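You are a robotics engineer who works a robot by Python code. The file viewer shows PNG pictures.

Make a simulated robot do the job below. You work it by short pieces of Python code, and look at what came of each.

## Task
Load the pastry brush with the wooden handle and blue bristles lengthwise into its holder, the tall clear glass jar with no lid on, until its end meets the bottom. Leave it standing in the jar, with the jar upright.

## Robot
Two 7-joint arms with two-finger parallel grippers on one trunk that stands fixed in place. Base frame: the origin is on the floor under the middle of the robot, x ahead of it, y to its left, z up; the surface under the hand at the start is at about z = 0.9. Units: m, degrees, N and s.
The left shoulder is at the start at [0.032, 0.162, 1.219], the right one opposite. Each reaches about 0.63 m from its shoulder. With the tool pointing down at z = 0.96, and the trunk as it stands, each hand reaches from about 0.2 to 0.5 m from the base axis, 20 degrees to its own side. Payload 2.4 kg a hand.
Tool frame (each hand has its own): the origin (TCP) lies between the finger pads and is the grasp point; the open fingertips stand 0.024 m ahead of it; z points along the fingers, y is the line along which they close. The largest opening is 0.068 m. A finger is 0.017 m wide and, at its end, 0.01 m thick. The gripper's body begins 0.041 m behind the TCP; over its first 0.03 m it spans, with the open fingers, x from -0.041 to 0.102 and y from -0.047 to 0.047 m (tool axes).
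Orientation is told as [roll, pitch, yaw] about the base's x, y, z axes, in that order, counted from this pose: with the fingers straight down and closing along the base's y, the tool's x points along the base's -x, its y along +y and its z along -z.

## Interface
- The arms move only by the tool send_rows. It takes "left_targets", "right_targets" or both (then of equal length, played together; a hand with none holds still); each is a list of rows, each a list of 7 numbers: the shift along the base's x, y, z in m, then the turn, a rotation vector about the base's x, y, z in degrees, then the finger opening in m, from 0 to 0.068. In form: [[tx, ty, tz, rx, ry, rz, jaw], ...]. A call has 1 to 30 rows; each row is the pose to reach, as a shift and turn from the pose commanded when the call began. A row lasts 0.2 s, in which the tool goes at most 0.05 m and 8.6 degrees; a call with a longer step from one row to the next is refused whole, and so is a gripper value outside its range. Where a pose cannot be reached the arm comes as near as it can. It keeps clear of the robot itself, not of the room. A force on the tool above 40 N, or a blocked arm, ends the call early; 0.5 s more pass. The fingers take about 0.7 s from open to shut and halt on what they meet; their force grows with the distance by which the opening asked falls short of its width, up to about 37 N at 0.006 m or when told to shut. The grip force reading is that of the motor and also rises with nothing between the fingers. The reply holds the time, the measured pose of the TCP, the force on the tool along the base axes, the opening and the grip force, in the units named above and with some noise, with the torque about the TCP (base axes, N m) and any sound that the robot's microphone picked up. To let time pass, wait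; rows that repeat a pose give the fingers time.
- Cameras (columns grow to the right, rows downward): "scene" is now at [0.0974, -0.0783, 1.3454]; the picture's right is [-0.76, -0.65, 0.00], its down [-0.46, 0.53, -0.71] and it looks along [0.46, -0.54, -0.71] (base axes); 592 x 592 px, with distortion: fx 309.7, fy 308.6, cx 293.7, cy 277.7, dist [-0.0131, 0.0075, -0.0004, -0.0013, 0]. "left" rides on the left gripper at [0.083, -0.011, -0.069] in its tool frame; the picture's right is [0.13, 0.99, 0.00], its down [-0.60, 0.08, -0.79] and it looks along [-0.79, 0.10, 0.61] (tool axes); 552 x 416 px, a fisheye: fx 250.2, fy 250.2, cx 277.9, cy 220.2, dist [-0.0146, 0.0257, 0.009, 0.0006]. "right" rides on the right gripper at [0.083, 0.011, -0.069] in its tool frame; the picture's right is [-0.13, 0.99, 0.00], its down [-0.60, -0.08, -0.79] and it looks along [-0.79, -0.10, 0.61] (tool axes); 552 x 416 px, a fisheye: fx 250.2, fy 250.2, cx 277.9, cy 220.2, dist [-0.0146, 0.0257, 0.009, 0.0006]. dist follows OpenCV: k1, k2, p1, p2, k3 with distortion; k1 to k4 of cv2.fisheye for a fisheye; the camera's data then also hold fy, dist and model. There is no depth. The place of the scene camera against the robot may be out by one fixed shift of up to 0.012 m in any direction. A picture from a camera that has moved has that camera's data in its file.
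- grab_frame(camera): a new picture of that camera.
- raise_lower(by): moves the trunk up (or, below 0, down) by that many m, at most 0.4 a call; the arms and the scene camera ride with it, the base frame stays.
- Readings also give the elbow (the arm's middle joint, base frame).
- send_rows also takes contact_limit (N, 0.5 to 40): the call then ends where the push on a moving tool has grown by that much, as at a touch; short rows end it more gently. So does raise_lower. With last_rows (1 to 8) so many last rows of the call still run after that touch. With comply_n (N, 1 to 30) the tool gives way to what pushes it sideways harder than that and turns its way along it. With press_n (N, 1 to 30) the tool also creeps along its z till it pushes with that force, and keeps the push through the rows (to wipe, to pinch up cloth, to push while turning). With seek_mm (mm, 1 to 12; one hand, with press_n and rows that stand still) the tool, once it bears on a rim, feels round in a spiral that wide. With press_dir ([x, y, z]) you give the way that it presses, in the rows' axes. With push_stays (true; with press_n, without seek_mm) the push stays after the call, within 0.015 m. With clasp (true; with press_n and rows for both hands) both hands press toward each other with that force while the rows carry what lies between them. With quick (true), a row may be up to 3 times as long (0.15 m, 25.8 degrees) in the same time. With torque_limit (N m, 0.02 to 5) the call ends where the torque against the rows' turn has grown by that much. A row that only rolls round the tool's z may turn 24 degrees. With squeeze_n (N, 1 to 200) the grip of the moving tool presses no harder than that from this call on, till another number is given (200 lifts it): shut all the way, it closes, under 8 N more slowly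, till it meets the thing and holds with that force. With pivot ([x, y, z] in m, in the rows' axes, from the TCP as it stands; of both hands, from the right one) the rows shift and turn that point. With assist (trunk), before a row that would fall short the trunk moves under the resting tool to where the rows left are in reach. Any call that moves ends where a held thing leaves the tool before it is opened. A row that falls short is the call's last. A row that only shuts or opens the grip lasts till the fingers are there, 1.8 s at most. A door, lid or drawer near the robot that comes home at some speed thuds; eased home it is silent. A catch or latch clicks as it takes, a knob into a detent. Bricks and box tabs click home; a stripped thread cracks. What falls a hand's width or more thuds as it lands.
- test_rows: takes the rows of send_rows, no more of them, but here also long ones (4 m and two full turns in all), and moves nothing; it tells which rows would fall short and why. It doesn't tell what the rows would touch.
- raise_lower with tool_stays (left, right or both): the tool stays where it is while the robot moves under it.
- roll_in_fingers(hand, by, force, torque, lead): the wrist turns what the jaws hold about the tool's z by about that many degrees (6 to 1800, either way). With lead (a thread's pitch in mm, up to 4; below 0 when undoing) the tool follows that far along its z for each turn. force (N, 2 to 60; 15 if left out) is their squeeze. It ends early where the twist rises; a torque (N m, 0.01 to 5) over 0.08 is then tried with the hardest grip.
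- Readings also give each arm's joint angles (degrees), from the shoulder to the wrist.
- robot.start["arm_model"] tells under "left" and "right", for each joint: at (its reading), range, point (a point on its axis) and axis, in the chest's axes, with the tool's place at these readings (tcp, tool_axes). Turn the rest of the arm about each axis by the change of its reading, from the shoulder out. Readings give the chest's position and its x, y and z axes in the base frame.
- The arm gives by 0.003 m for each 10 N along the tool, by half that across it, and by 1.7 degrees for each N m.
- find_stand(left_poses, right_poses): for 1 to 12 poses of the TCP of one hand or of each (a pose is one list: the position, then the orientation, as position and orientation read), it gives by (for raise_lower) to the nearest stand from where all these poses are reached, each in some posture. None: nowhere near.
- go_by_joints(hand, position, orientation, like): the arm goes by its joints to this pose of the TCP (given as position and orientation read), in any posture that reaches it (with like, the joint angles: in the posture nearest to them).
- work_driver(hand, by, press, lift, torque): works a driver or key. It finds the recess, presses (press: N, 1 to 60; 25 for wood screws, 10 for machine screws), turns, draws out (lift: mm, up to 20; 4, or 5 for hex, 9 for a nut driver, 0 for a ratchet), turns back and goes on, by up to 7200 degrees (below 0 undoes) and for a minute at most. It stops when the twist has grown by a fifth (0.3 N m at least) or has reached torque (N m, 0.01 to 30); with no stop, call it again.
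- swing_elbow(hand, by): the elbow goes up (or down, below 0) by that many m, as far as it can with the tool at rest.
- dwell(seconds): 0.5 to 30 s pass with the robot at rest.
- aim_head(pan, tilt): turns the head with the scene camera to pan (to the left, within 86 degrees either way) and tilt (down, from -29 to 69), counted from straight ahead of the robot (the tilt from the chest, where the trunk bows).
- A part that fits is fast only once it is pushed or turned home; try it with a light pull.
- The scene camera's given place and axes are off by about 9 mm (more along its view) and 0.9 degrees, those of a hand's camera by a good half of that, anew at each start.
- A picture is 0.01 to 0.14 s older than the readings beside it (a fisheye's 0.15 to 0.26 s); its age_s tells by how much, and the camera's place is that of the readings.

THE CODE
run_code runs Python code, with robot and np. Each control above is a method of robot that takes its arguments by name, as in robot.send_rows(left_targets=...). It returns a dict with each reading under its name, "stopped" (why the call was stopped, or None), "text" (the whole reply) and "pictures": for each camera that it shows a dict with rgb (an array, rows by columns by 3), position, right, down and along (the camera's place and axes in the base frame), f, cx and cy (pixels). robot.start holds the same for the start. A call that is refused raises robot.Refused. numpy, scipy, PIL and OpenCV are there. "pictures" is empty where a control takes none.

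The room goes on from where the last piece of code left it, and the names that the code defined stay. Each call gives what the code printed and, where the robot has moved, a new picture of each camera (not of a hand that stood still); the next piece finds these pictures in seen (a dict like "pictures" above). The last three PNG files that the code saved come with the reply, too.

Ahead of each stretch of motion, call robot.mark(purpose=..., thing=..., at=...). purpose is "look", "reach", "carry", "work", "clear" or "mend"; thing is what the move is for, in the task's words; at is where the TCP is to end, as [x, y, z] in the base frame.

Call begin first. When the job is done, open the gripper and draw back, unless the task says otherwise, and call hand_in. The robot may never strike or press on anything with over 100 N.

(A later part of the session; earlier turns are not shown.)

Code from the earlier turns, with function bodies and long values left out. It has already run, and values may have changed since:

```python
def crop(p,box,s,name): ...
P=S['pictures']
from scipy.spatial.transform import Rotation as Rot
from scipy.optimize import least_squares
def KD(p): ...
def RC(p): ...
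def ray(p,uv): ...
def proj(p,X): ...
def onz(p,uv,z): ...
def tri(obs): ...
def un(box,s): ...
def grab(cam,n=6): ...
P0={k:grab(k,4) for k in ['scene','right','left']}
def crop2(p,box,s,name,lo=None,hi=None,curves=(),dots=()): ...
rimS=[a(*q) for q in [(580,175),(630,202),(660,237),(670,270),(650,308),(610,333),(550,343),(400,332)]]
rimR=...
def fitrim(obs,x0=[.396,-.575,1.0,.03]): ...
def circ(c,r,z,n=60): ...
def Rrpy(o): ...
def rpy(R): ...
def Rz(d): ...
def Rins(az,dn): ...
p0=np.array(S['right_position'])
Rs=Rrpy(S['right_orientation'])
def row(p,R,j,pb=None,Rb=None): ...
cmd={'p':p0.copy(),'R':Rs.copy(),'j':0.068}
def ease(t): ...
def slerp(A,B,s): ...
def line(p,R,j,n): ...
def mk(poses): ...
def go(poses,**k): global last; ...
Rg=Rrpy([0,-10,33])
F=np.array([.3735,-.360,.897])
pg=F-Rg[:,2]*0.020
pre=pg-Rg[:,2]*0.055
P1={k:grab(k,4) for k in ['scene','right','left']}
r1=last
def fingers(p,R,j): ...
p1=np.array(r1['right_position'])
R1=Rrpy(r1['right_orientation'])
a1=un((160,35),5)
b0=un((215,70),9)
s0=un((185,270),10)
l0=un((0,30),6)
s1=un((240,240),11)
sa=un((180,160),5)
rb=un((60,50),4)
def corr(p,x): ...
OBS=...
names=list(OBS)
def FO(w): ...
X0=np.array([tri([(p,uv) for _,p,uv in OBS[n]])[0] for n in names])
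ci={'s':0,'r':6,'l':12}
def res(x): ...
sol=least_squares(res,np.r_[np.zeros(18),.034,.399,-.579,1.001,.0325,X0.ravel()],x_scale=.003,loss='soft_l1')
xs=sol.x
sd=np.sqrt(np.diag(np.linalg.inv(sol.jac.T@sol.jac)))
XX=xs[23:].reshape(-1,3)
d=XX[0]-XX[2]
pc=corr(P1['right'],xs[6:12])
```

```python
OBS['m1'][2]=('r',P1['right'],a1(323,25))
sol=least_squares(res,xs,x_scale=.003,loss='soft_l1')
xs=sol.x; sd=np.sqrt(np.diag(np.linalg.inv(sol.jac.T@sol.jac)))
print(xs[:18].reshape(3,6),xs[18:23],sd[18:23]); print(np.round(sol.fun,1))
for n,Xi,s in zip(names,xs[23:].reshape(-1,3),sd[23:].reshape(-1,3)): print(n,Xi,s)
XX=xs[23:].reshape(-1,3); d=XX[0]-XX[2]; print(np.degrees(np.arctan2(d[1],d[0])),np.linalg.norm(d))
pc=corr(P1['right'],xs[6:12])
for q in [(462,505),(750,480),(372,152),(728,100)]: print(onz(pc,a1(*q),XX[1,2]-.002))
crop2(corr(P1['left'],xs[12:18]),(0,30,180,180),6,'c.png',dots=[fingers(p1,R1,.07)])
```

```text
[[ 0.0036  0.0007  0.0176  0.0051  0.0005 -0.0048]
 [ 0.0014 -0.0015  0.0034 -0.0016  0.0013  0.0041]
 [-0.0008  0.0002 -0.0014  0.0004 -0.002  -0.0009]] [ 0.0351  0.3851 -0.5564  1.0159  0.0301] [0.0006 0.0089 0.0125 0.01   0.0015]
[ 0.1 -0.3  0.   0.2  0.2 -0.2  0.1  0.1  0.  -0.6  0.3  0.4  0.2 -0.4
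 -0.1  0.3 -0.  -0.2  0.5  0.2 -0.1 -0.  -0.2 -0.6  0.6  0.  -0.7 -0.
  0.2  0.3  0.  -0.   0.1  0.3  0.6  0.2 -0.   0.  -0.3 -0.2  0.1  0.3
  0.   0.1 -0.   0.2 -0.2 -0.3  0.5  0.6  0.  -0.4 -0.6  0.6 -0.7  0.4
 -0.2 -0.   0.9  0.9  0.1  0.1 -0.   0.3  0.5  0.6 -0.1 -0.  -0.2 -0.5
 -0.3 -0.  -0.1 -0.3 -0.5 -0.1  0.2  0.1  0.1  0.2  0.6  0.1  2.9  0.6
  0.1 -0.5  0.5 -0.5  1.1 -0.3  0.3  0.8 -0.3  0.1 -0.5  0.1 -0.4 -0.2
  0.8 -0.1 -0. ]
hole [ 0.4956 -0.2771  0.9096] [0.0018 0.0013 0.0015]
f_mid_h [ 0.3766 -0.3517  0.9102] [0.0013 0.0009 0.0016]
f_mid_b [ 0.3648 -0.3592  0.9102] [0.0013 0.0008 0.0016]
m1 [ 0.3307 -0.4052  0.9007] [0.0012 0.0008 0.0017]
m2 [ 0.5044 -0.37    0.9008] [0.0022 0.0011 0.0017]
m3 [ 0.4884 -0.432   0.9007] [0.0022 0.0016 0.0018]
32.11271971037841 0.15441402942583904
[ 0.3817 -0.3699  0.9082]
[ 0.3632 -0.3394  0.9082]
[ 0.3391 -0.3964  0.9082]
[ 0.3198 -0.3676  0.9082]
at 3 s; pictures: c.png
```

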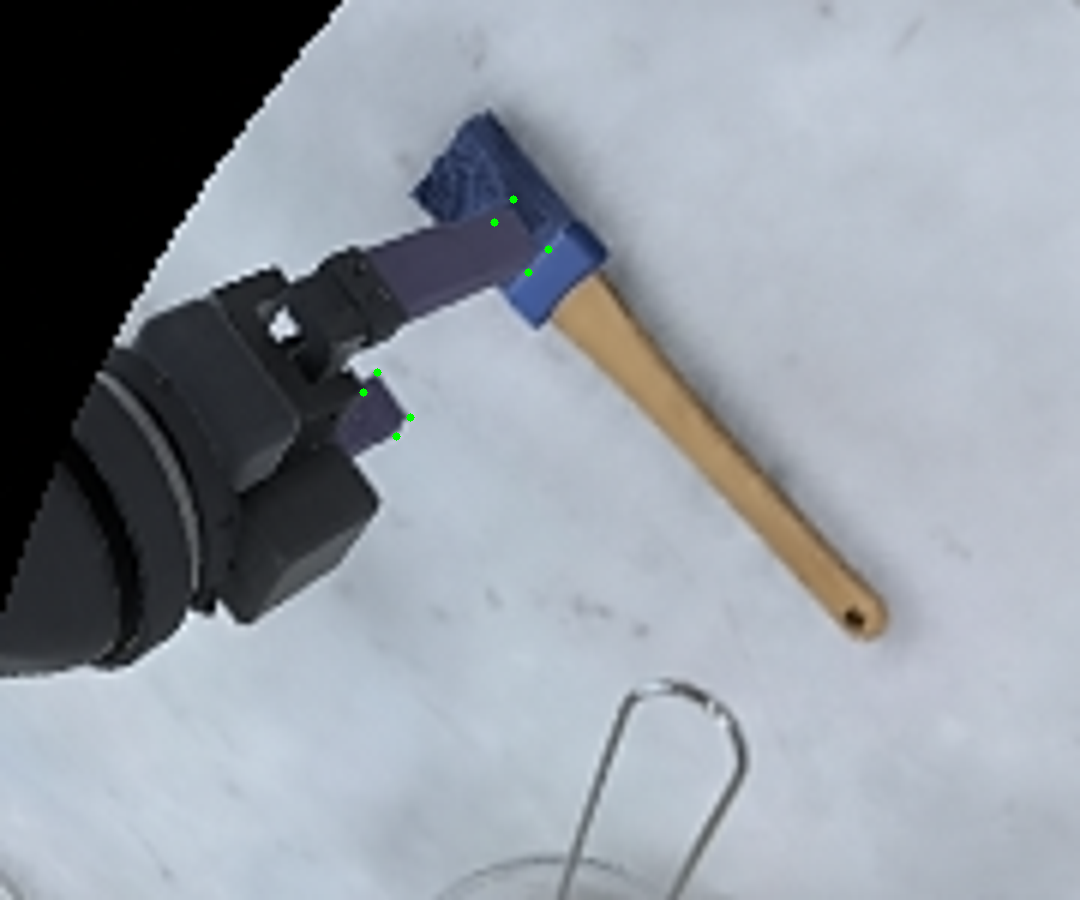

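```python
Rg=Rrpy([0,-10,32.2]); F=np.array([.3722,-.3548,.905])
pg=F-Rg[:,2]*0.0212
print(pg)
robot.mark(purpose='reach',thing='pastry brush',at=pg.tolist())
r=go(line(pg,Rg,0.056,7),contact_limit=5)
```

```text
[ 0.3691 -0.3568  0.9259]
clock: 5.8
right_position: [0.3683, -0.3563, 0.9267]
right_orientation: [0.1, -10.0, 32.2]
right_ft_force: [-0.2, 0.3, -0.6]
right_torque: [0.0, 0.01, 0.04]
right_opening: 0.0557
right_grip_force: 0.1
right_joint angles: [58.3, 68.8, -72.6, 78.4, 85.3, -63.5, -24.7]
right_elbow: [0.1252, -0.3764, 1.1618]
right joints allow a turn about the tool's z of: [190.0, -140.0]
trunk travel left (down, up): [-0.432, 0.417]
chest position: [0.0181, -0.0013, 1.2182]
chest axes: [[0.9985, 0.0001, -0.0551], [0.0, 1.0, 0.0025], [0.0551, -0.0025, 0.9985]]
head pan, tilt: [-49.3, 44.7]
at 6 s; pictures: scene, right
```

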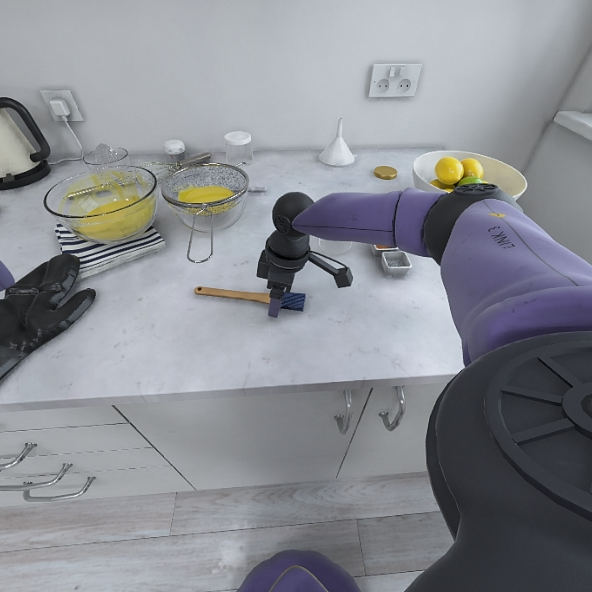

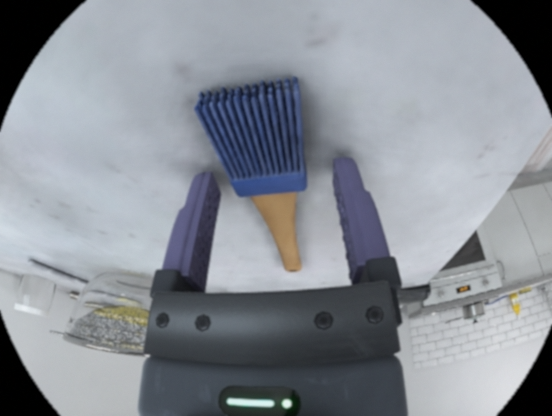

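```python
P2={k:grab(k,4) for k in ['scene','right','left']}; r2=last
p2=np.array(r2['right_position']);R2=Rrpy(r2['right_orientation'])
crop2(corr(P2['right'],xs[6:12]),(160,65,400,280),5,'a.png',dots=[fingers(p2,R2,.058),XX])
crop2(corr(P2['left'],xs[12:18]),(40,30,160,150),9,'b.png',dots=[fingers(p2,R2,.058)])
crop2(corr(P2['scene'],xs[:6]),(240,255,330,335),11,'c.png',dots=[fingers(p2,R2,.058)])
```

```text
at 6 s; pictures: a.png, b.png, c.png
```

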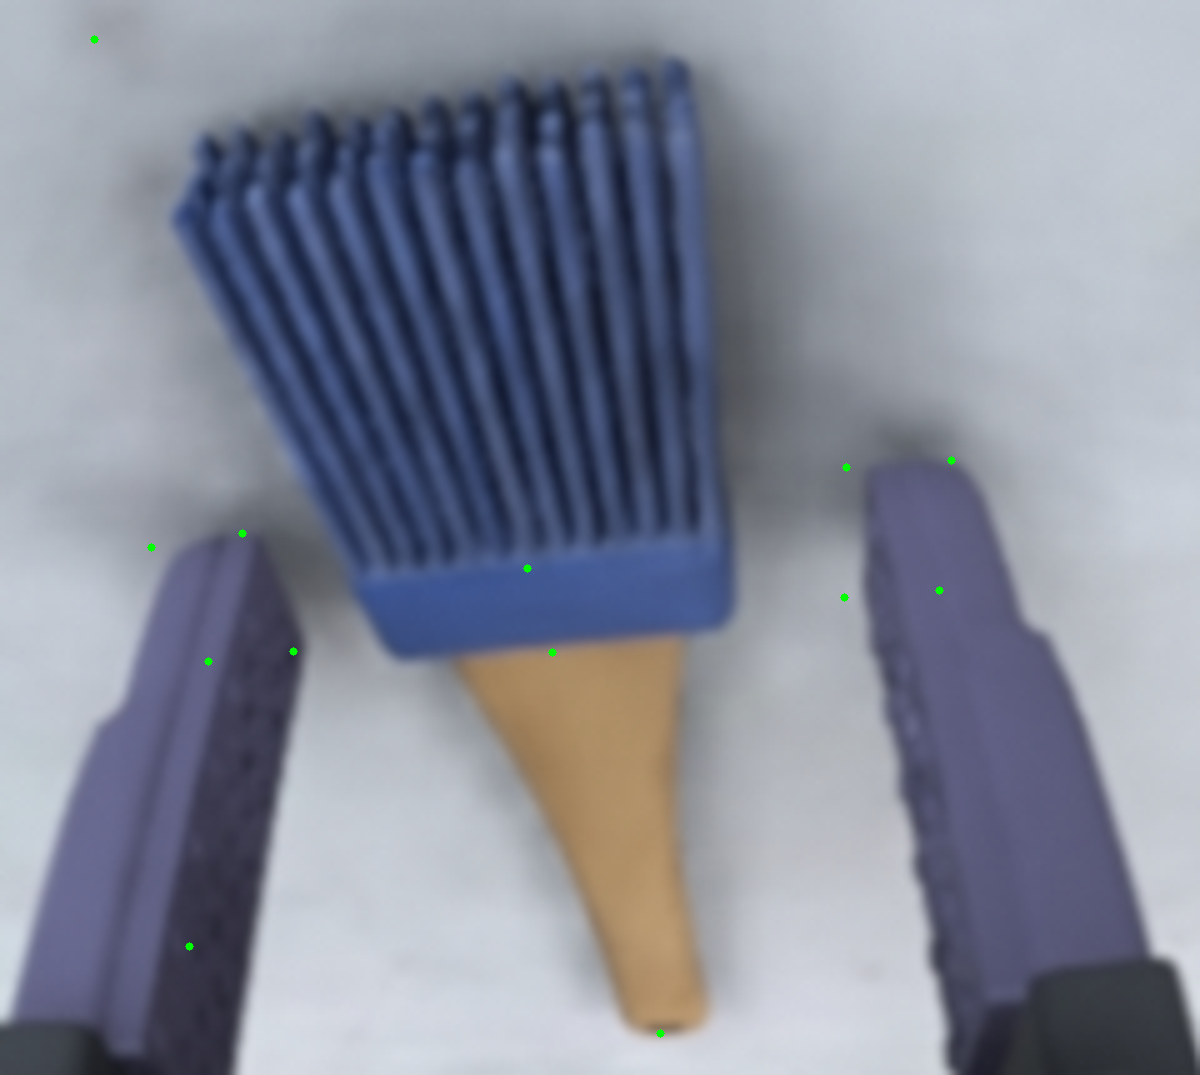

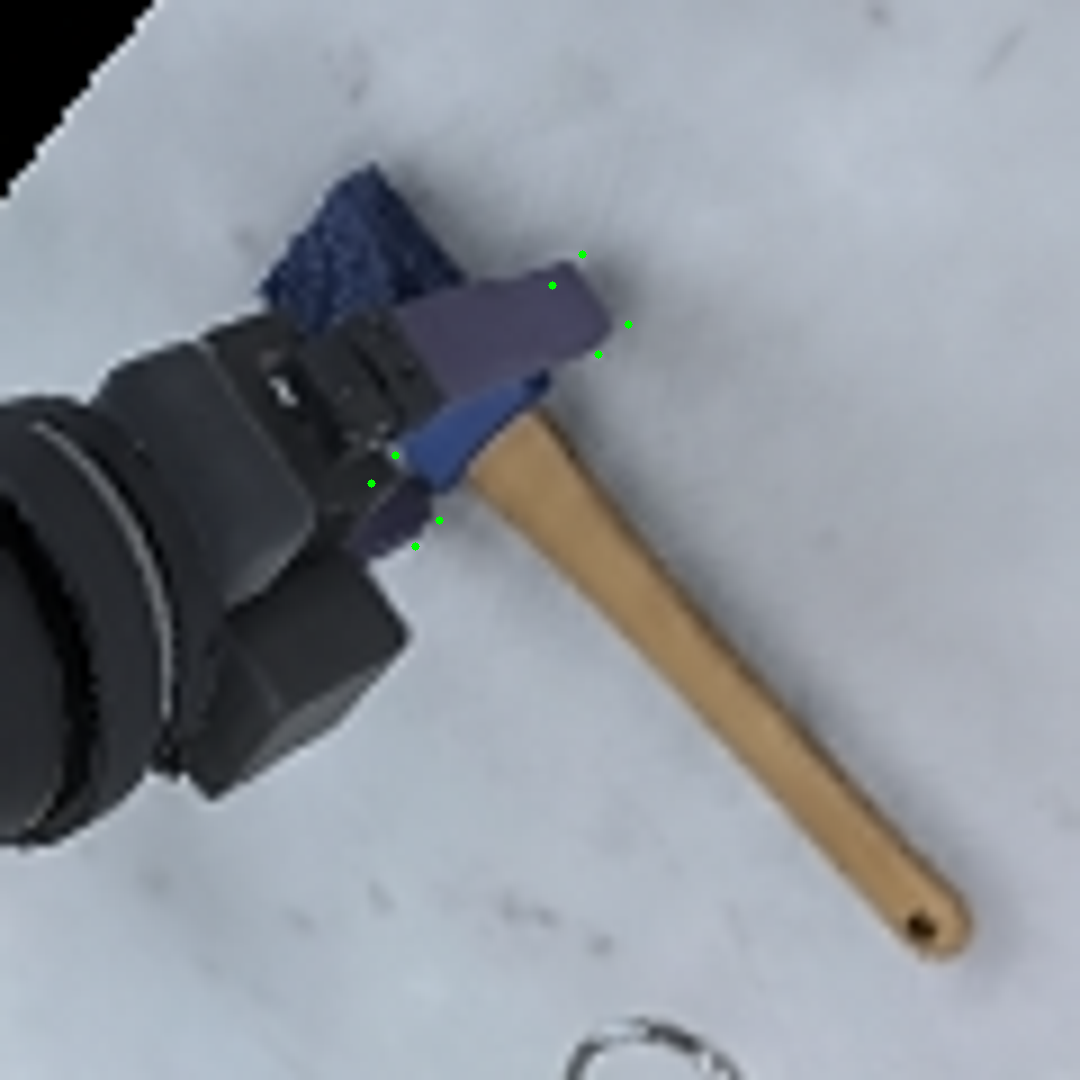

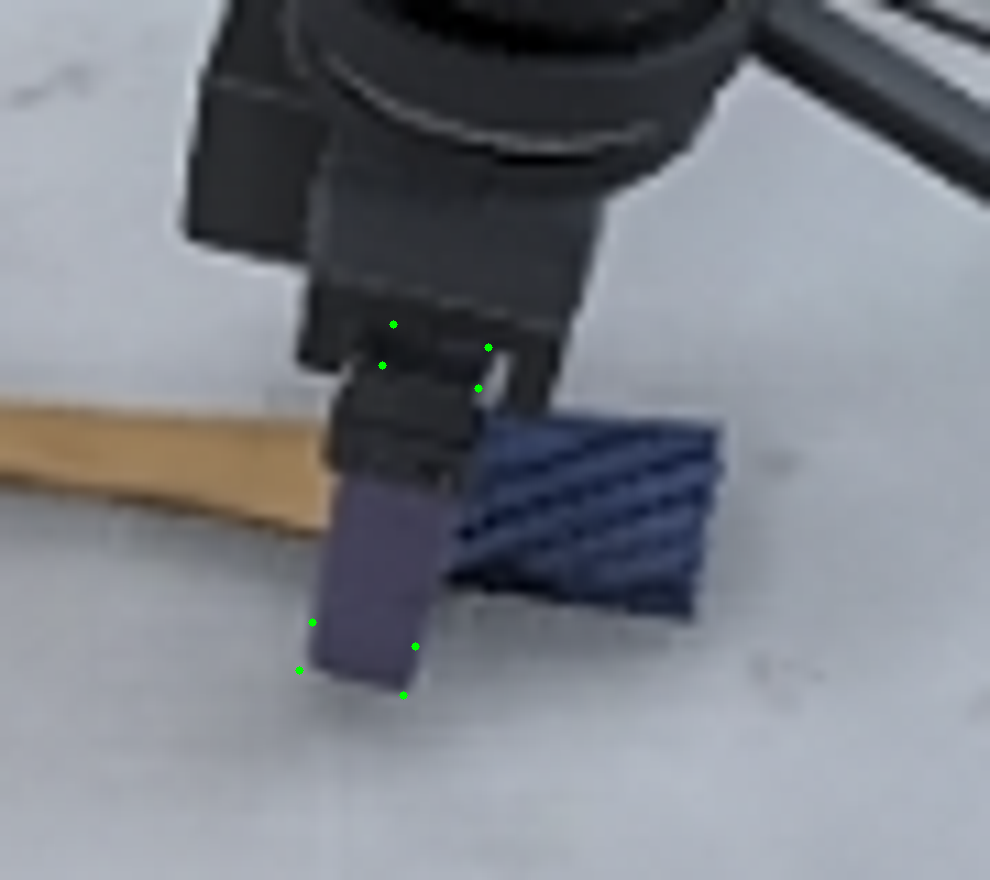

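```python
pg2=cmd['p']+np.array([0,0,-.0012])-Rg[:,1]*0.0012
robot.mark(purpose='reach',thing='pastry brush',at=pg2.tolist())
r=go([(pg2,Rg,0.044),(pg2,Rg,0.0)],squeeze_n=28)
```

```text
clock: 7.0
right_position: [0.3687, -0.3567, 0.9267]
right_orientation: [0.1, -9.9, 32.1]
right_ft_force: [0.3, -0.4, 0.5]
right_torque: [0.03, 0.03, 0.02]
right_opening: 0.0355
right_grip_force: 24.9
right_joint angles: [58.2, 68.4, -72.6, 77.6, 85.4, -63.4, -25.2]
right_elbow: [0.1282, -0.3772, 1.1636]
right joints allow a turn about the tool's z of: [190.0, -140.0]
trunk travel left (down, up): [-0.432, 0.417]
chest position: [0.018, -0.0012, 1.2182]
chest axes: [[0.9985, 0.0001, -0.055], [0.0, 1.0, 0.0024], [0.055, -0.0024, 0.9985]]
head pan, tilt: [-49.3, 44.7]
at 7 s; pictures: scene, right
```

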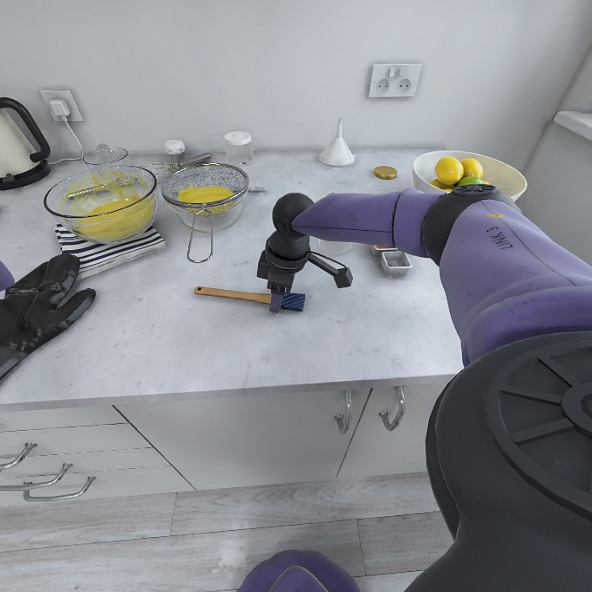

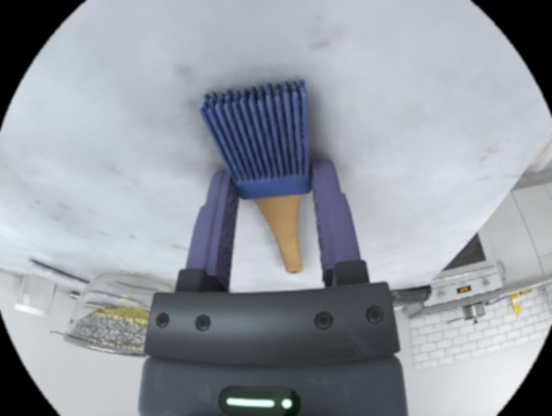

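```python
CS=lambda p:corr(p,xs[:6]);CR=lambda p:corr(p,xs[6:12]);CL=lambda p:corr(p,xs[12:18])
sv,e=tri([(CS(P['scene']),sa(92,510)),(CR(P['right']),rb(1100,605)),(CL(P['left']),l0(705,697))]);print('sieve handle end',sv,e)
a=un((300,180),12);b=un((85,118),10)
for p,U in [(CR(P0['right']),[b(*q) for q in [(480,122),(600,100),(700,160),(785,330)]]),(CS(P0['scene']),[a(*q) for q in [(232,780),(300,860),(430,900),(550,862),(610,800)]])]:
    X=np.array([onz(p,uv,.903) for uv in U]); print('base',least_squares(lambda x:np.linalg.norm(X[:,:2]-x[:2],axis=1)-x[2],[.39,-.57,.03]).x)
for z in [1.005,1.01,1.015]:
  for p,U in [(CR(P0['right']),rimR),(CS(P0['scene']),rimS)]:
    X=np.array([onz(p,uv,z) for uv in U]); print(z,least_squares(lambda x:np.linalg.norm(X[:,:2]-x[:2],axis=1)-x[2],[.39,-.57,.03]).x)
P3={'right':grab('right',3)}
p3=np.array([.3689,-.3570,.9260]);R3=Rg.copy()
u=np.array([np.cos(np.radians(32.2)),np.sin(np.radians(32.2)),0])
tipW=XX[0]+u*.008-[0,0,.004]; tipT=R3.T@(tipW-p3); uT=R3.T@u; print('tipT',tipT,uT); tipT[1]=0
J=np.array([.390,-.564]); ZR=1.011; AZ=-50
Rh=Rins(AZ,10); print(Rh@uT)
ph=np.r_[J,ZR+.03]-Rh@tipT; print('hover',ph)
def bez(Pts,t):
    Q=np.array(Pts)
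    while len(Q)>1: Q=Q[:-1]*(1-t)+Q[1:]*t
    return Q[0]
N=26; path=[]
pa=cmd['p']
for i in range(1,N+1):
    t=i/N; s=np.interp(t,np.linspace(0,1,201),(lambda v:np.r_[0,np.cumsum(v)]/v.sum())(np.minimum(1,np.minimum(np.linspace(.01,1,200),np.linspace(1,.01,200))/.15)))
    tr=np.clip((t-.14)/.86,0,1); sr=np.interp(tr,np.linspace(0,1,201),(lambda v:np.r_[0,np.cumsum(v)]/v.sum())(np.minimum(1,np.minimum(np.linspace(.01,1,200),np.linspace(1,.01,200))/.22)))
    path.append((bez([pa,pa+[-.02,-.01,.16],ph+[-.02,.14,.03],ph],s),slerp(Rg,Rh,sr),0.0))
for p,R,j in path:
    tp=p+R@tipT; B=np.array([tp-R@uT*d for d in np.linspace(0,.21,22)])
    print(p,tp,round(np.linalg.norm(B-sv,axis=1).min(),3),round(np.linalg.norm(tp[:2]-J),3))
print(robot.test_rows(right_targets=mk(path))['text'])
```

```text
sieve handle end [ 0.455  -0.2695  1.0067] [0.001, 0.0002, 0.0008]
base [ 0.3877 -0.5595  0.0348]
base [ 0.3871 -0.5604  0.0347]
1.005 [ 0.3948 -0.569   0.0315]
1.005 [ 0.3941 -0.5725  0.0311]
1.01 [ 0.3905 -0.5631  0.0308]
1.01 [ 0.3896 -0.5651  0.0306]
1.015 [ 0.3863 -0.5573  0.03  ]
1.015 [ 0.3852 -0.5578  0.0301]
tipT [-0.1519  0.0001  0.0475] [-0.9848  0.      0.1736]
[-0.  0. -1.]
hover [ 0.3769 -0.5484  1.1988]
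[ 0.3693 -0.358   0.9285] [ 0.5028 -0.2739  0.9081] 0.103 0.311
[ 0.3682 -0.3587  0.9377] [ 0.5017 -0.2746  0.9173] 0.094 0.31
[ 0.3665 -0.3598  0.9522] [ 0.5001 -0.2757  0.9319] 0.08 0.309
[ 0.3646 -0.3617  0.9717] [ 0.4979 -0.2774  0.9511] 0.063 0.306
[ 0.3627 -0.3642  0.9923] [ 0.4947 -0.2783  0.9695] 0.047 0.304
[ 0.3612 -0.3671  1.0124] [ 0.4904 -0.2783  0.9853] 0.035 0.303
[ 0.36   -0.3706  1.0319] [ 0.4848 -0.2778  0.9983] 0.026 0.301
[ 0.359  -0.3746  1.0508] [ 0.4777 -0.2775  1.0082] 0.021 0.3
[ 0.3584 -0.3792  1.069 ] [ 0.4691 -0.2784  1.0153] 0.019 0.296
[ 0.358  -0.3845  1.0864] [ 0.4603 -0.2815  1.0212] 0.02 0.291
[ 0.3578 -0.3904  1.1029] [ 0.4515 -0.2871  1.0263] 0.027 0.284
[ 0.358  -0.397   1.1185] [ 0.4427 -0.295   1.0305] 0.037 0.274
[ 0.3583 -0.4043  1.133 ] [ 0.4343 -0.3055  1.0341] 0.05 0.262
[ 0.3589 -0.4124  1.1464] [ 0.4262 -0.3184  1.0371] 0.064 0.248
[ 0.3597 -0.4214  1.1585] [ 0.4186 -0.3337  1.0395] 0.081 0.232
[ 0.3608 -0.4311  1.1694] [ 0.4116 -0.3514  1.0414] 0.099 0.214
[ 0.3621 -0.4418  1.1789] [ 0.4053 -0.3714  1.0429] 0.119 0.193
[ 0.3635 -0.4534  1.1869] [ 0.3998 -0.3935  1.0441] 0.141 0.171
[ 0.3652 -0.4659  1.1934] [ 0.3953 -0.4177  1.0448] 0.164 0.146
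[ 0.3671 -0.4794  1.1983] [ 0.3918 -0.4438  1.0452] 0.189 0.12
[ 0.3691 -0.4939  1.2014] [ 0.3893 -0.4716  1.0452] 0.216 0.092
[ 0.3713 -0.5095  1.2027] [ 0.3882 -0.5002  1.0448] 0.243 0.064
[ 0.3736 -0.5251  1.2023] [ 0.3885 -0.5263  1.0439] 0.268 0.038
[ 0.3753 -0.5372  1.2009] [ 0.3891 -0.546   1.0426] 0.287 0.018
[ 0.3764 -0.5451  1.1995] [ 0.3897 -0.5588  1.0415] 0.299 0.005
[ 0.3769 -0.5484  1.1988] [ 0.39  -0.564  1.041] 0.304 0.0
every row is in reach
at 7 s; pictures: scene
```

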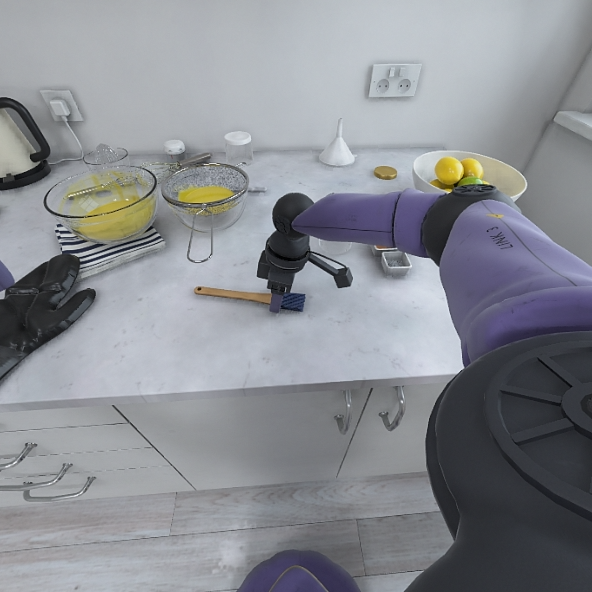

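```python
sv2,e=tri([(CS(P['scene']),sa(122,232)),(CR(P['right']),(272,244)),(CL(P['left']),(90,190))]);print('sieve handle root',sv2,e)
dv=(sv2-sv)/np.linalg.norm(sv2-sv); nv=np.cross(dv,[0,0,1]); nv/=np.linalg.norm(nv)
print([onz(CS(P['scene']),sa(*q),1.004) for q in [(40,480),(160,470)]])
SV=np.array([sv+(sv2-sv)*t+nv*w for t in np.linspace(0,1,25) for w in (-.018,0,.018)])
J=np.array([.3878,-.5605]); ZR=1.013
ph=np.r_[J,ZR+.03]-Rh@tipT
def trap(t,r):
    v=np.minimum(1,np.minimum(np.linspace(.01,1,200),np.linspace(1,.01,200))/r)
    return np.interp(t,np.linspace(0,1,201),np.r_[0,np.cumsum(v)]/v.sum())
N=30; path=[]
for i in range(1,N+1):
    t=i/N
    path.append((bez([pa,pa+[-.015,-.01,.075],pa+[-.14,-.09,.04],np.array([.28,-.45,1.14]),ph+[-.05,.07,.025],ph],trap(t,.15)),slerp(Rg,Rh,trap(np.clip((t-.15)/.85,0,1),.25)),0.0))
pp=pa
for p,R,j in path:
    tp=p+R@tipT; B=np.array([tp-R@uT*d for d in np.linspace(0,.21,22)])
    print(p,tp,round(np.linalg.norm(B[:,None]-SV[None],axis=2).min(),3),round(np.linalg.norm(tp[:2]-J),3),p+R@[.102,0,-.041],round(np.linalg.norm(p-pp),3)); pp=p
print(robot.test_rows(right_targets=mk(path))['text'])
```

```text
sieve handle root [ 0.5542 -0.3664  1.0132] [0.0092, 0.0089, 0.0019]
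[array([ 0.4818, -0.2677,  1.004 ]), array([ 0.4566, -0.2965,  1.004 ])]
[ 0.3692 -0.3581  0.927 ] [ 0.5027 -0.274   0.9066] 0.101 0.309 [ 0.2782 -0.4154  0.9496] 0.002
[ 0.3677 -0.3591  0.9321] [ 0.5012 -0.275   0.9117] 0.096 0.307 [ 0.2767 -0.4164  0.9547] 0.005
[ 0.3645 -0.3612  0.9394] [ 0.498  -0.2771  0.919 ] 0.089 0.304 [ 0.2735 -0.4186  0.962 ] 0.008
[ 0.3588 -0.365   0.9481] [ 0.4924 -0.2809  0.9278] 0.08 0.298 [ 0.2678 -0.4223  0.9708] 0.011
[ 0.3507 -0.3706  0.9574] [ 0.484  -0.2863  0.9367] 0.071 0.291 [ 0.2598 -0.4281  0.9803] 0.014
[ 0.3416 -0.3771  0.9661] [ 0.4738 -0.2915  0.9437] 0.064 0.282 [ 0.2515 -0.4353  0.9902] 0.014
[ 0.3321 -0.3842  0.9747] [ 0.4622 -0.2963  0.949 ] 0.059 0.275 [ 0.2435 -0.4437  1.0009] 0.015
[ 0.3229 -0.3916  0.9836] [ 0.4498 -0.3006  0.9531] 0.055 0.267 [ 0.2365 -0.4528  1.0131] 0.015
[ 0.3143 -0.3991  0.9932] [ 0.4368 -0.3045  0.9563] 0.055 0.261 [ 0.2309 -0.4622  1.0271] 0.015
[ 0.3066 -0.4065  1.0037] [ 0.4235 -0.3084  0.9586] 0.058 0.255 [ 0.2272 -0.4714  1.0431] 0.015
[ 0.3002 -0.4138  1.0153] [ 0.4099 -0.3126  0.9602] 0.064 0.249 [ 0.2255 -0.4801  1.0613] 0.015
[ 0.295  -0.4208  1.028 ] [ 0.397  -0.3178  0.9624] 0.073 0.243 [ 0.2255 -0.4876  1.0808] 0.015
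[ 0.2914 -0.4276  1.0418] [ 0.3855 -0.3243  0.9657] 0.082 0.236 [ 0.2271 -0.494   1.1014] 0.016
[ 0.2893 -0.4341  1.0564] [ 0.3753 -0.3319  0.9701] 0.091 0.229 [ 0.2303 -0.4991  1.1227] 0.016
[ 0.2887 -0.4404  1.0719] [ 0.3667 -0.3407  0.9755] 0.101 0.221 [ 0.235  -0.503   1.1445] 0.017
[ 0.2896 -0.4465  1.0878] [ 0.3597 -0.3508  0.9818] 0.11 0.212 [ 0.2411 -0.5059  1.1666] 0.017
[ 0.292  -0.4525  1.104 ] [ 0.3542 -0.3621  0.9888] 0.12 0.201 [ 0.2484 -0.5078  1.1884] 0.017
[ 0.2957 -0.4585  1.1201] [ 0.3504 -0.3747  0.9965] 0.131 0.19 [ 0.2568 -0.5089  1.2098] 0.018
[ 0.3006 -0.4646  1.1359] [ 0.3481 -0.3885  1.0044] 0.142 0.176 [ 0.2662 -0.5093  1.2302] 0.018
[ 0.3065 -0.4709  1.1508] [ 0.3474 -0.4038  1.0124] 0.153 0.162 [ 0.2763 -0.5093  1.2493] 0.017
[ 0.3134 -0.4775  1.1646] [ 0.3481 -0.4203  1.0202] 0.165 0.146 [ 0.2868 -0.509   1.2665] 0.017
[ 0.321  -0.4847  1.1769] [ 0.3502 -0.4383  1.0275] 0.177 0.128 [ 0.2977 -0.5087  1.2816] 0.016
[ 0.3292 -0.4924  1.1873] [ 0.3536 -0.4576  1.034 ] 0.189 0.108 [ 0.3088 -0.5086  1.2941] 0.015
[ 0.3378 -0.501   1.1955] [ 0.3582 -0.4782  1.0393] 0.201 0.087 [ 0.3197 -0.509   1.3036] 0.015
[ 0.3468 -0.5104  1.2012] [ 0.3642 -0.4988  1.0434] 0.212 0.066 [ 0.3303 -0.511   1.3098] 0.014
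[ 0.356  -0.5208  1.204 ] [ 0.3715 -0.5186  1.0457] 0.221 0.045 [ 0.3404 -0.5151  1.3127] 0.014
[ 0.3638 -0.5303  1.2042] [ 0.378  -0.5356  1.0458] 0.229 0.027 [ 0.3488 -0.5197  1.3126] 0.012
[ 0.3695 -0.5378  1.2029] [ 0.3831 -0.5485  1.0448] 0.234 0.013 [ 0.3548 -0.5236  1.3109] 0.009
[ 0.3732 -0.5427  1.2015] [ 0.3864 -0.5569  1.0436] 0.238 0.004 [ 0.3585 -0.5263  1.3092] 0.006
[ 0.3747 -0.5449  1.2008] [ 0.3878 -0.5605  1.043 ] 0.24 0.0 [ 0.3601 -0.5275  1.3084] 0.003
every row is in reach
at 7 s; pictures: scene
```

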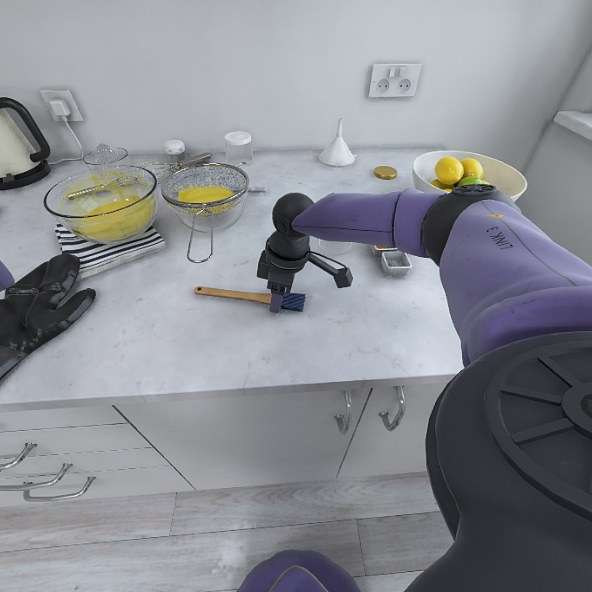

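```python
robot.mark(purpose='carry',thing='pastry brush',at=ph.tolist())
r=go(path)
```

```text
clock: 13.3
right_position: [0.3727, -0.5434, 1.2022]
right_orientation: [0.5, 79.6, 130.3]
right_ft_force: [0.6, 0.2, 0.0]
right_torque: [-0.02, 0.0, -0.01]
right_opening: 0.0354
right_grip_force: 25.1
right_joint angles: [60.5, 94.7, -56.5, 97.5, 15.6, -54.4, -98.3]
right_elbow: [0.0415, -0.402, 1.2284]
right joints allow a turn about the tool's z of: [270.0, -70.0]
trunk travel left (down, up): [-0.432, 0.417]
chest position: [0.0171, -0.0034, 1.2196]
chest axes: [[0.9985, 0.0002, -0.0547], [0.0, 1.0, 0.003], [0.0547, -0.003, 0.9985]]
head pan, tilt: [-49.3, 44.7]
at 13 s; pictures: scene, right
```

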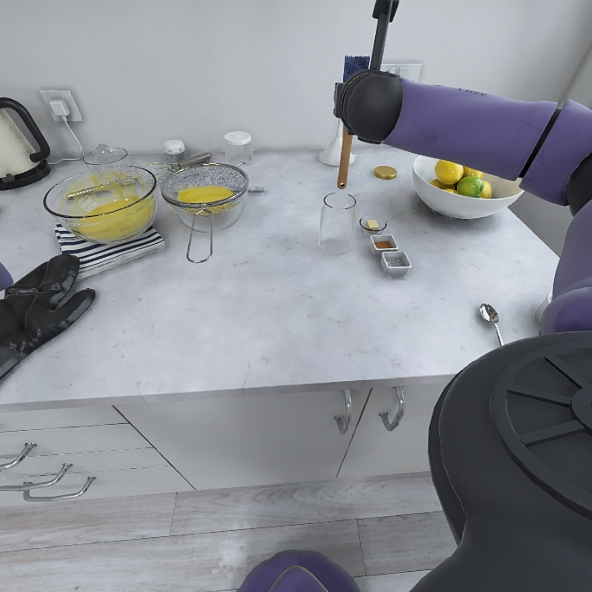

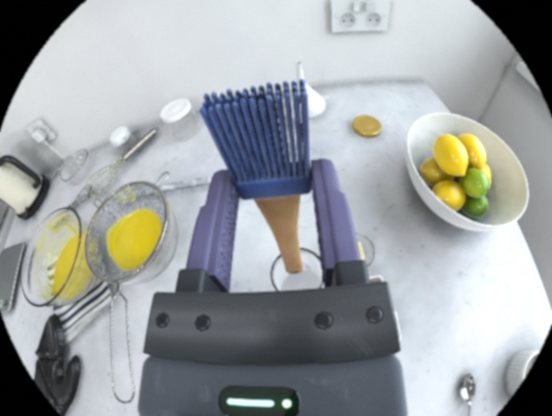

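```python
P4={k:grab(k,4) for k in ['scene','right']}; r4=last
p4=np.array(r4['right_position']);R4=Rrpy(r4['right_orientation'])
print('tip',p4+R4@tipT)
cv=[circ(J,.0304,ZR),circ(J,.0348,.903)]
crop2(CR(P4['right']),(255,230,345,310),12,'a.png',curves=cv,dots=[p4+R4@tipT])
crop2(CS(P4['scene']),(300,165,385,265),11,'b.png',90,230,curves=cv,dots=[p4+R4@tipT])
```

```text
tip [ 0.3848 -0.5584  1.0443]
at 13 s; pictures: a.png, b.png
```

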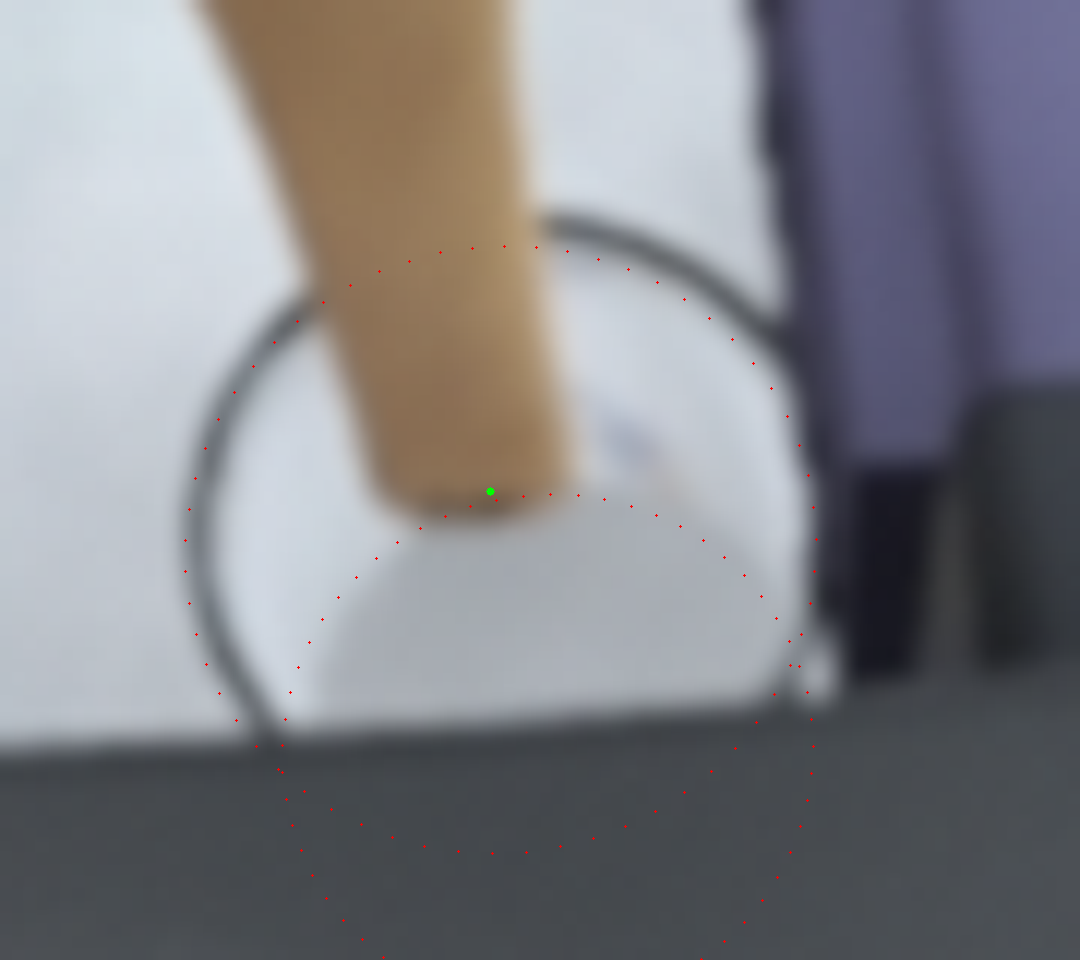

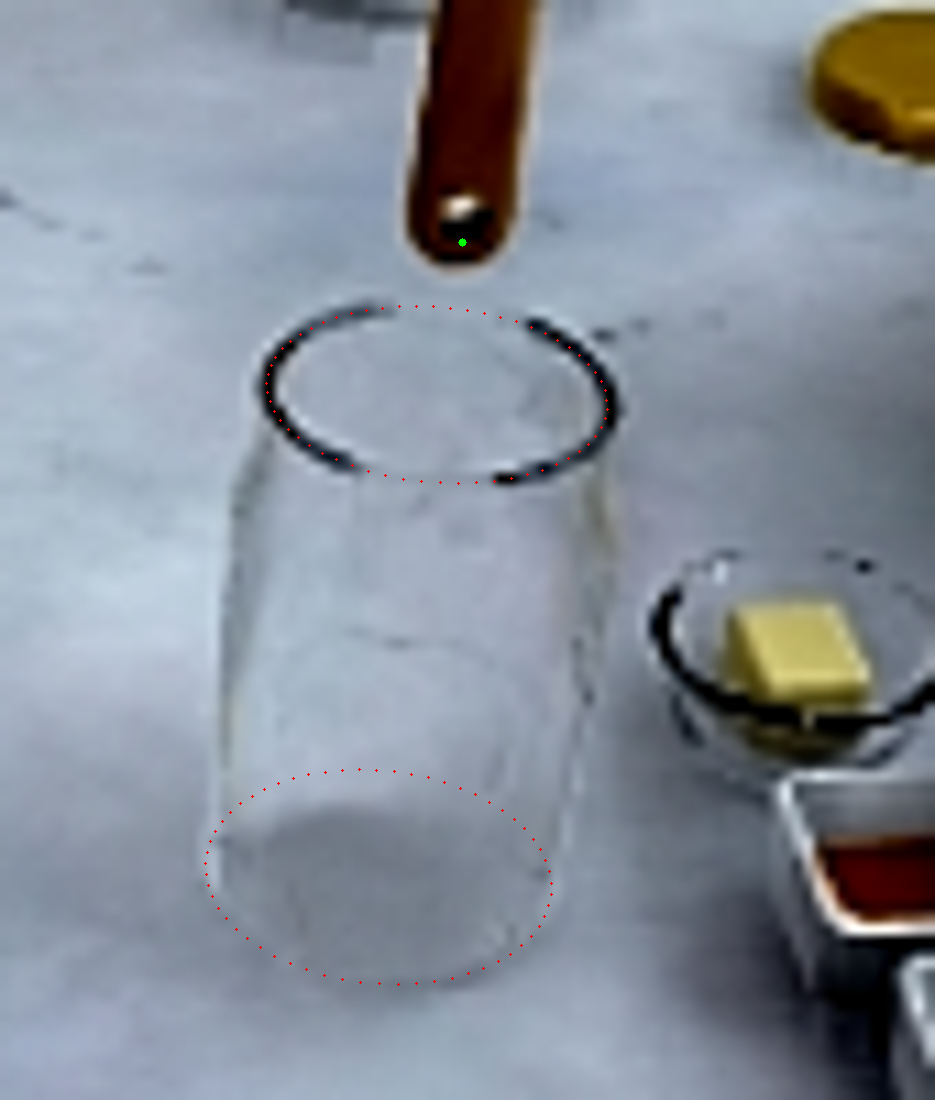

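```python
a4=un((255,230),12); s4=un((300,165),11)
rimR4=[a4(*q) for q in [(272,730),(222,645),(199,540),(215,430),(255,355),(305,302),(555,226),(640,248),(720,290),(775,338)]]
rimS4=[s4(*q) for q in [(370,311),(310,333),(270,372),(280,420),(340,463),(505,480),(570,460),(608,420),(598,372),(535,325)]]
fr,e=fitrim([(CR(P4['right']),rimR4),(CS(P4['scene']),rimS4),(CR(P0['right']),rimR)],[.388,-.56,1.013,.03]);print(fr,e)
tw,e=tri([(CR(P4['right']),a4(474,505)),(CS(P4['scene']),s4(458,262))]);print(tw,e,R4.T@(tw-p4),tipT)
J=fr[:2]; ZR=fr[2]
tipT2=np.array([-.154,0,.046])
h=np.array([np.cos(np.radians(AZ)),np.sin(np.radians(AZ)),0])
def pose(off,z,lean):
    R=Rins(AZ,10+lean); return (np.r_[J,z]+h*off-R@tipT2,R,0.0)
gT=R3.T@(np.array([.3712,-.3552,.905])-p3); gT[1]=0; print(gT)
def info(p,R):
    tp=p+R@tipT2; g=p+R@gT; x=tp+(g-tp)*(ZR-tp[2])/(g[2]-tp[2])
    f=lambda X:(round(float((X[:2]-J)@h[:2]),4),round(float(X[2]),4))
    return 'tip',f(tp),'at rim',f(x)[0],'body',f(p+R@[-.041,0,-.041]),'finger',f(p+R@[-.0085,0,.024])
N=14; ins=[]
for i in range(1,N+1):
    s=trap(i/N,.3); z=1.041+(0.916-1.041)*s; w=ease(np.clip((s-.2)/.8,0,1))
    ins.append(pose(-.024*w,z,23*w)); print(ins[-1][0],info(*ins[-1][:2]))
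fin=pose(-.024,.900,23); print(info(*fin[:2]))
print(robot.test_rows(right_targets=mk(ins+[fin]))['text'])
```

```text
[ 0.3893 -0.5633  1.0107  0.0307] 0.001745710319117303
[ 0.3854 -0.5574  1.0408] [0.0006, 0.0006] [-0.1554 -0.001   0.0478] [-0.1519  0.      0.0475]
[0.0008 0.     0.0212]
[ 0.3774 -0.5491  1.1989] ('tip', (0.0, 1.0392), 'at rim', -0.0004, 'body', (-0.0661, 1.1656), 'finger', (0.0036, 1.1863))
[ 0.3774 -0.5491  1.1941] ('tip', (0.0, 1.0344), 'at rim', -0.0004, 'body', (-0.0661, 1.1608), 'finger', (0.0036, 1.1816))
[ 0.3774 -0.5491  1.1864] ('tip', (0.0, 1.0267), 'at rim', -0.0002, 'body', (-0.0661, 1.1531), 'finger', (0.0036, 1.1738))
[ 0.3774 -0.5491  1.1757] ('tip', (0.0, 1.016), 'at rim', -0.0001, 'body', (-0.0661, 1.1424), 'finger', (0.0036, 1.1631))
[ 0.3785 -0.5504  1.1635] ('tip', (-0.001, 1.0035), 'at rim', -0.0008, 'body', (-0.0649, 1.131), 'finger', (0.0051, 1.1506))
[ 0.3814 -0.5539  1.1515] ('tip', (-0.0037, 0.991), 'at rim', -0.0022, 'body', (-0.0618, 1.1213), 'finger', (0.0091, 1.1376))
[ 0.3856 -0.5589  1.1392] ('tip', (-0.0076, 0.9785), 'at rim', -0.003, 'body', (-0.0571, 1.1122), 'finger', (0.0146, 1.124))
[ 0.3904 -0.5645  1.1261] ('tip', (-0.012, 0.966), 'at rim', -0.0022, 'body', (-0.0515, 1.103), 'finger', (0.0209, 1.1094))
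[ 0.3951 -0.5702  1.1122] ('tip', (-0.0164, 0.9535), 'at rim', 0.0007, 'body', (-0.0457, 1.093), 'finger', (0.0269, 1.0941))
[ 0.3992 -0.575   1.0977] ('tip', (-0.0203, 0.941), 'at rim', 0.0055, 'body', (-0.0405, 1.0821), 'finger', (0.032, 1.0785))
[ 0.4017 -0.578   1.0855] ('tip', (-0.0227, 0.9303), 'at rim', 0.0108, 'body', (-0.0372, 1.0721), 'finger', (0.0351, 1.0656))
[ 0.4027 -0.5792  1.077 ] ('tip', (-0.0237, 0.9226), 'at rim', 0.0148, 'body', (-0.0358, 1.0647), 'finger', (0.0364, 1.0569))
[ 0.403  -0.5796  1.072 ] ('tip', (-0.024, 0.9178), 'at rim', 0.0171, 'body', (-0.0355, 1.0599), 'finger', (0.0368, 1.0518))
[ 0.403  -0.5796  1.0702] ('tip', (-0.024, 0.916), 'at rim', 0.018, 'body', (-0.0354, 1.0582), 'finger', (0.0368, 1.05))
('tip', (-0.024, 0.9), 'at rim', 0.025, 'body', (-0.0354, 1.0422), 'finger', (0.0368, 1.034))
every row is in reach
at 13 s; pictures: scene
```

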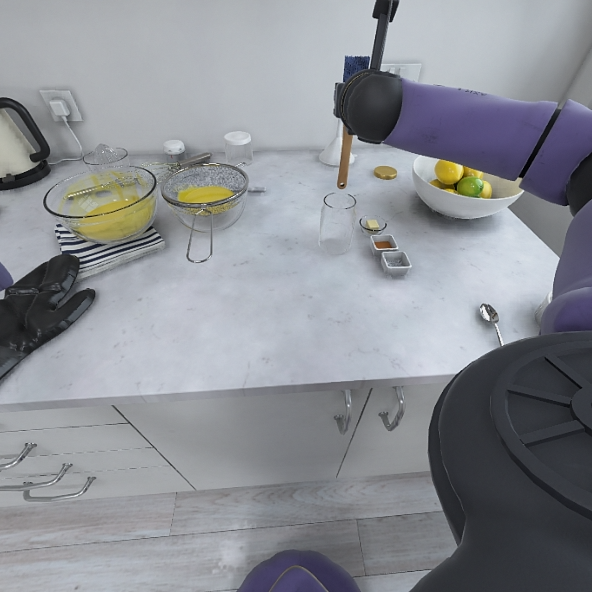

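```python
tipT2=np.array([-.1548,0,.047])
N=14; ins=[]
for i in range(1,N+1):
    s=trap(i/N,.3); z=1.040+(0.918-1.040)*s; w=ease(np.clip((s-.2)/.8,0,1))
    ins.append(pose(-.023*w,z,22*w))
fin=pose(-.023,.904,22)
robot.mark(purpose='carry',thing='pastry brush',at=fin[0].tolist())
r=go(ins)
p5=np.array(r['right_position']);R5=Rrpy(r['right_orientation']); print(info(p5,R5))
P5={k:grab(k,3) for k in ['scene','right']}
cv=[circ(J,.0307,ZR),circ(J,.0348,.903)]
crop2(CR(P5['right']),(215,170,365,310),7,'a.png',curves=cv,dots=[p5+R5@tipT2])
crop2(CS(P5['scene']),(300,165,385,265),11,'b.png',40,230,curves=cv,dots=[p5+R5@tipT2])
```

```text
clock: 16.8
right_position: [0.4012, -0.5768, 1.0766]
right_orientation: [0.2, 58.2, 130.4]
right_ft_force: [0.7, -1.4, 0.2]
right_torque: [-0.01, 0.05, 0.01]
right_opening: 0.0355
right_grip_force: 24.8
right_joint angles: [57.8, 78.7, -58.7, 67.7, 36.8, -43.6, -119.1]
right_elbow: [0.0987, -0.3936, 1.187]
right joints allow a turn about the tool's z of: [360.0, -50.0]
trunk travel left (down, up): [-0.432, 0.417]
chest position: [0.0175, -0.0034, 1.2195]
chest axes: [[0.9985, 0.0002, -0.055], [0.0, 1.0, 0.0031], [0.055, -0.0031, 0.9985]]
head pan, tilt: [-49.3, 44.7]
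('tip', (-0.0236, 0.9203), 'at rim', 0.0136, 'body', (-0.0385, 1.0634), 'finger', (0.0339, 1.0567))
at 17 s; pictures: scene, right, a.png, b.png
```

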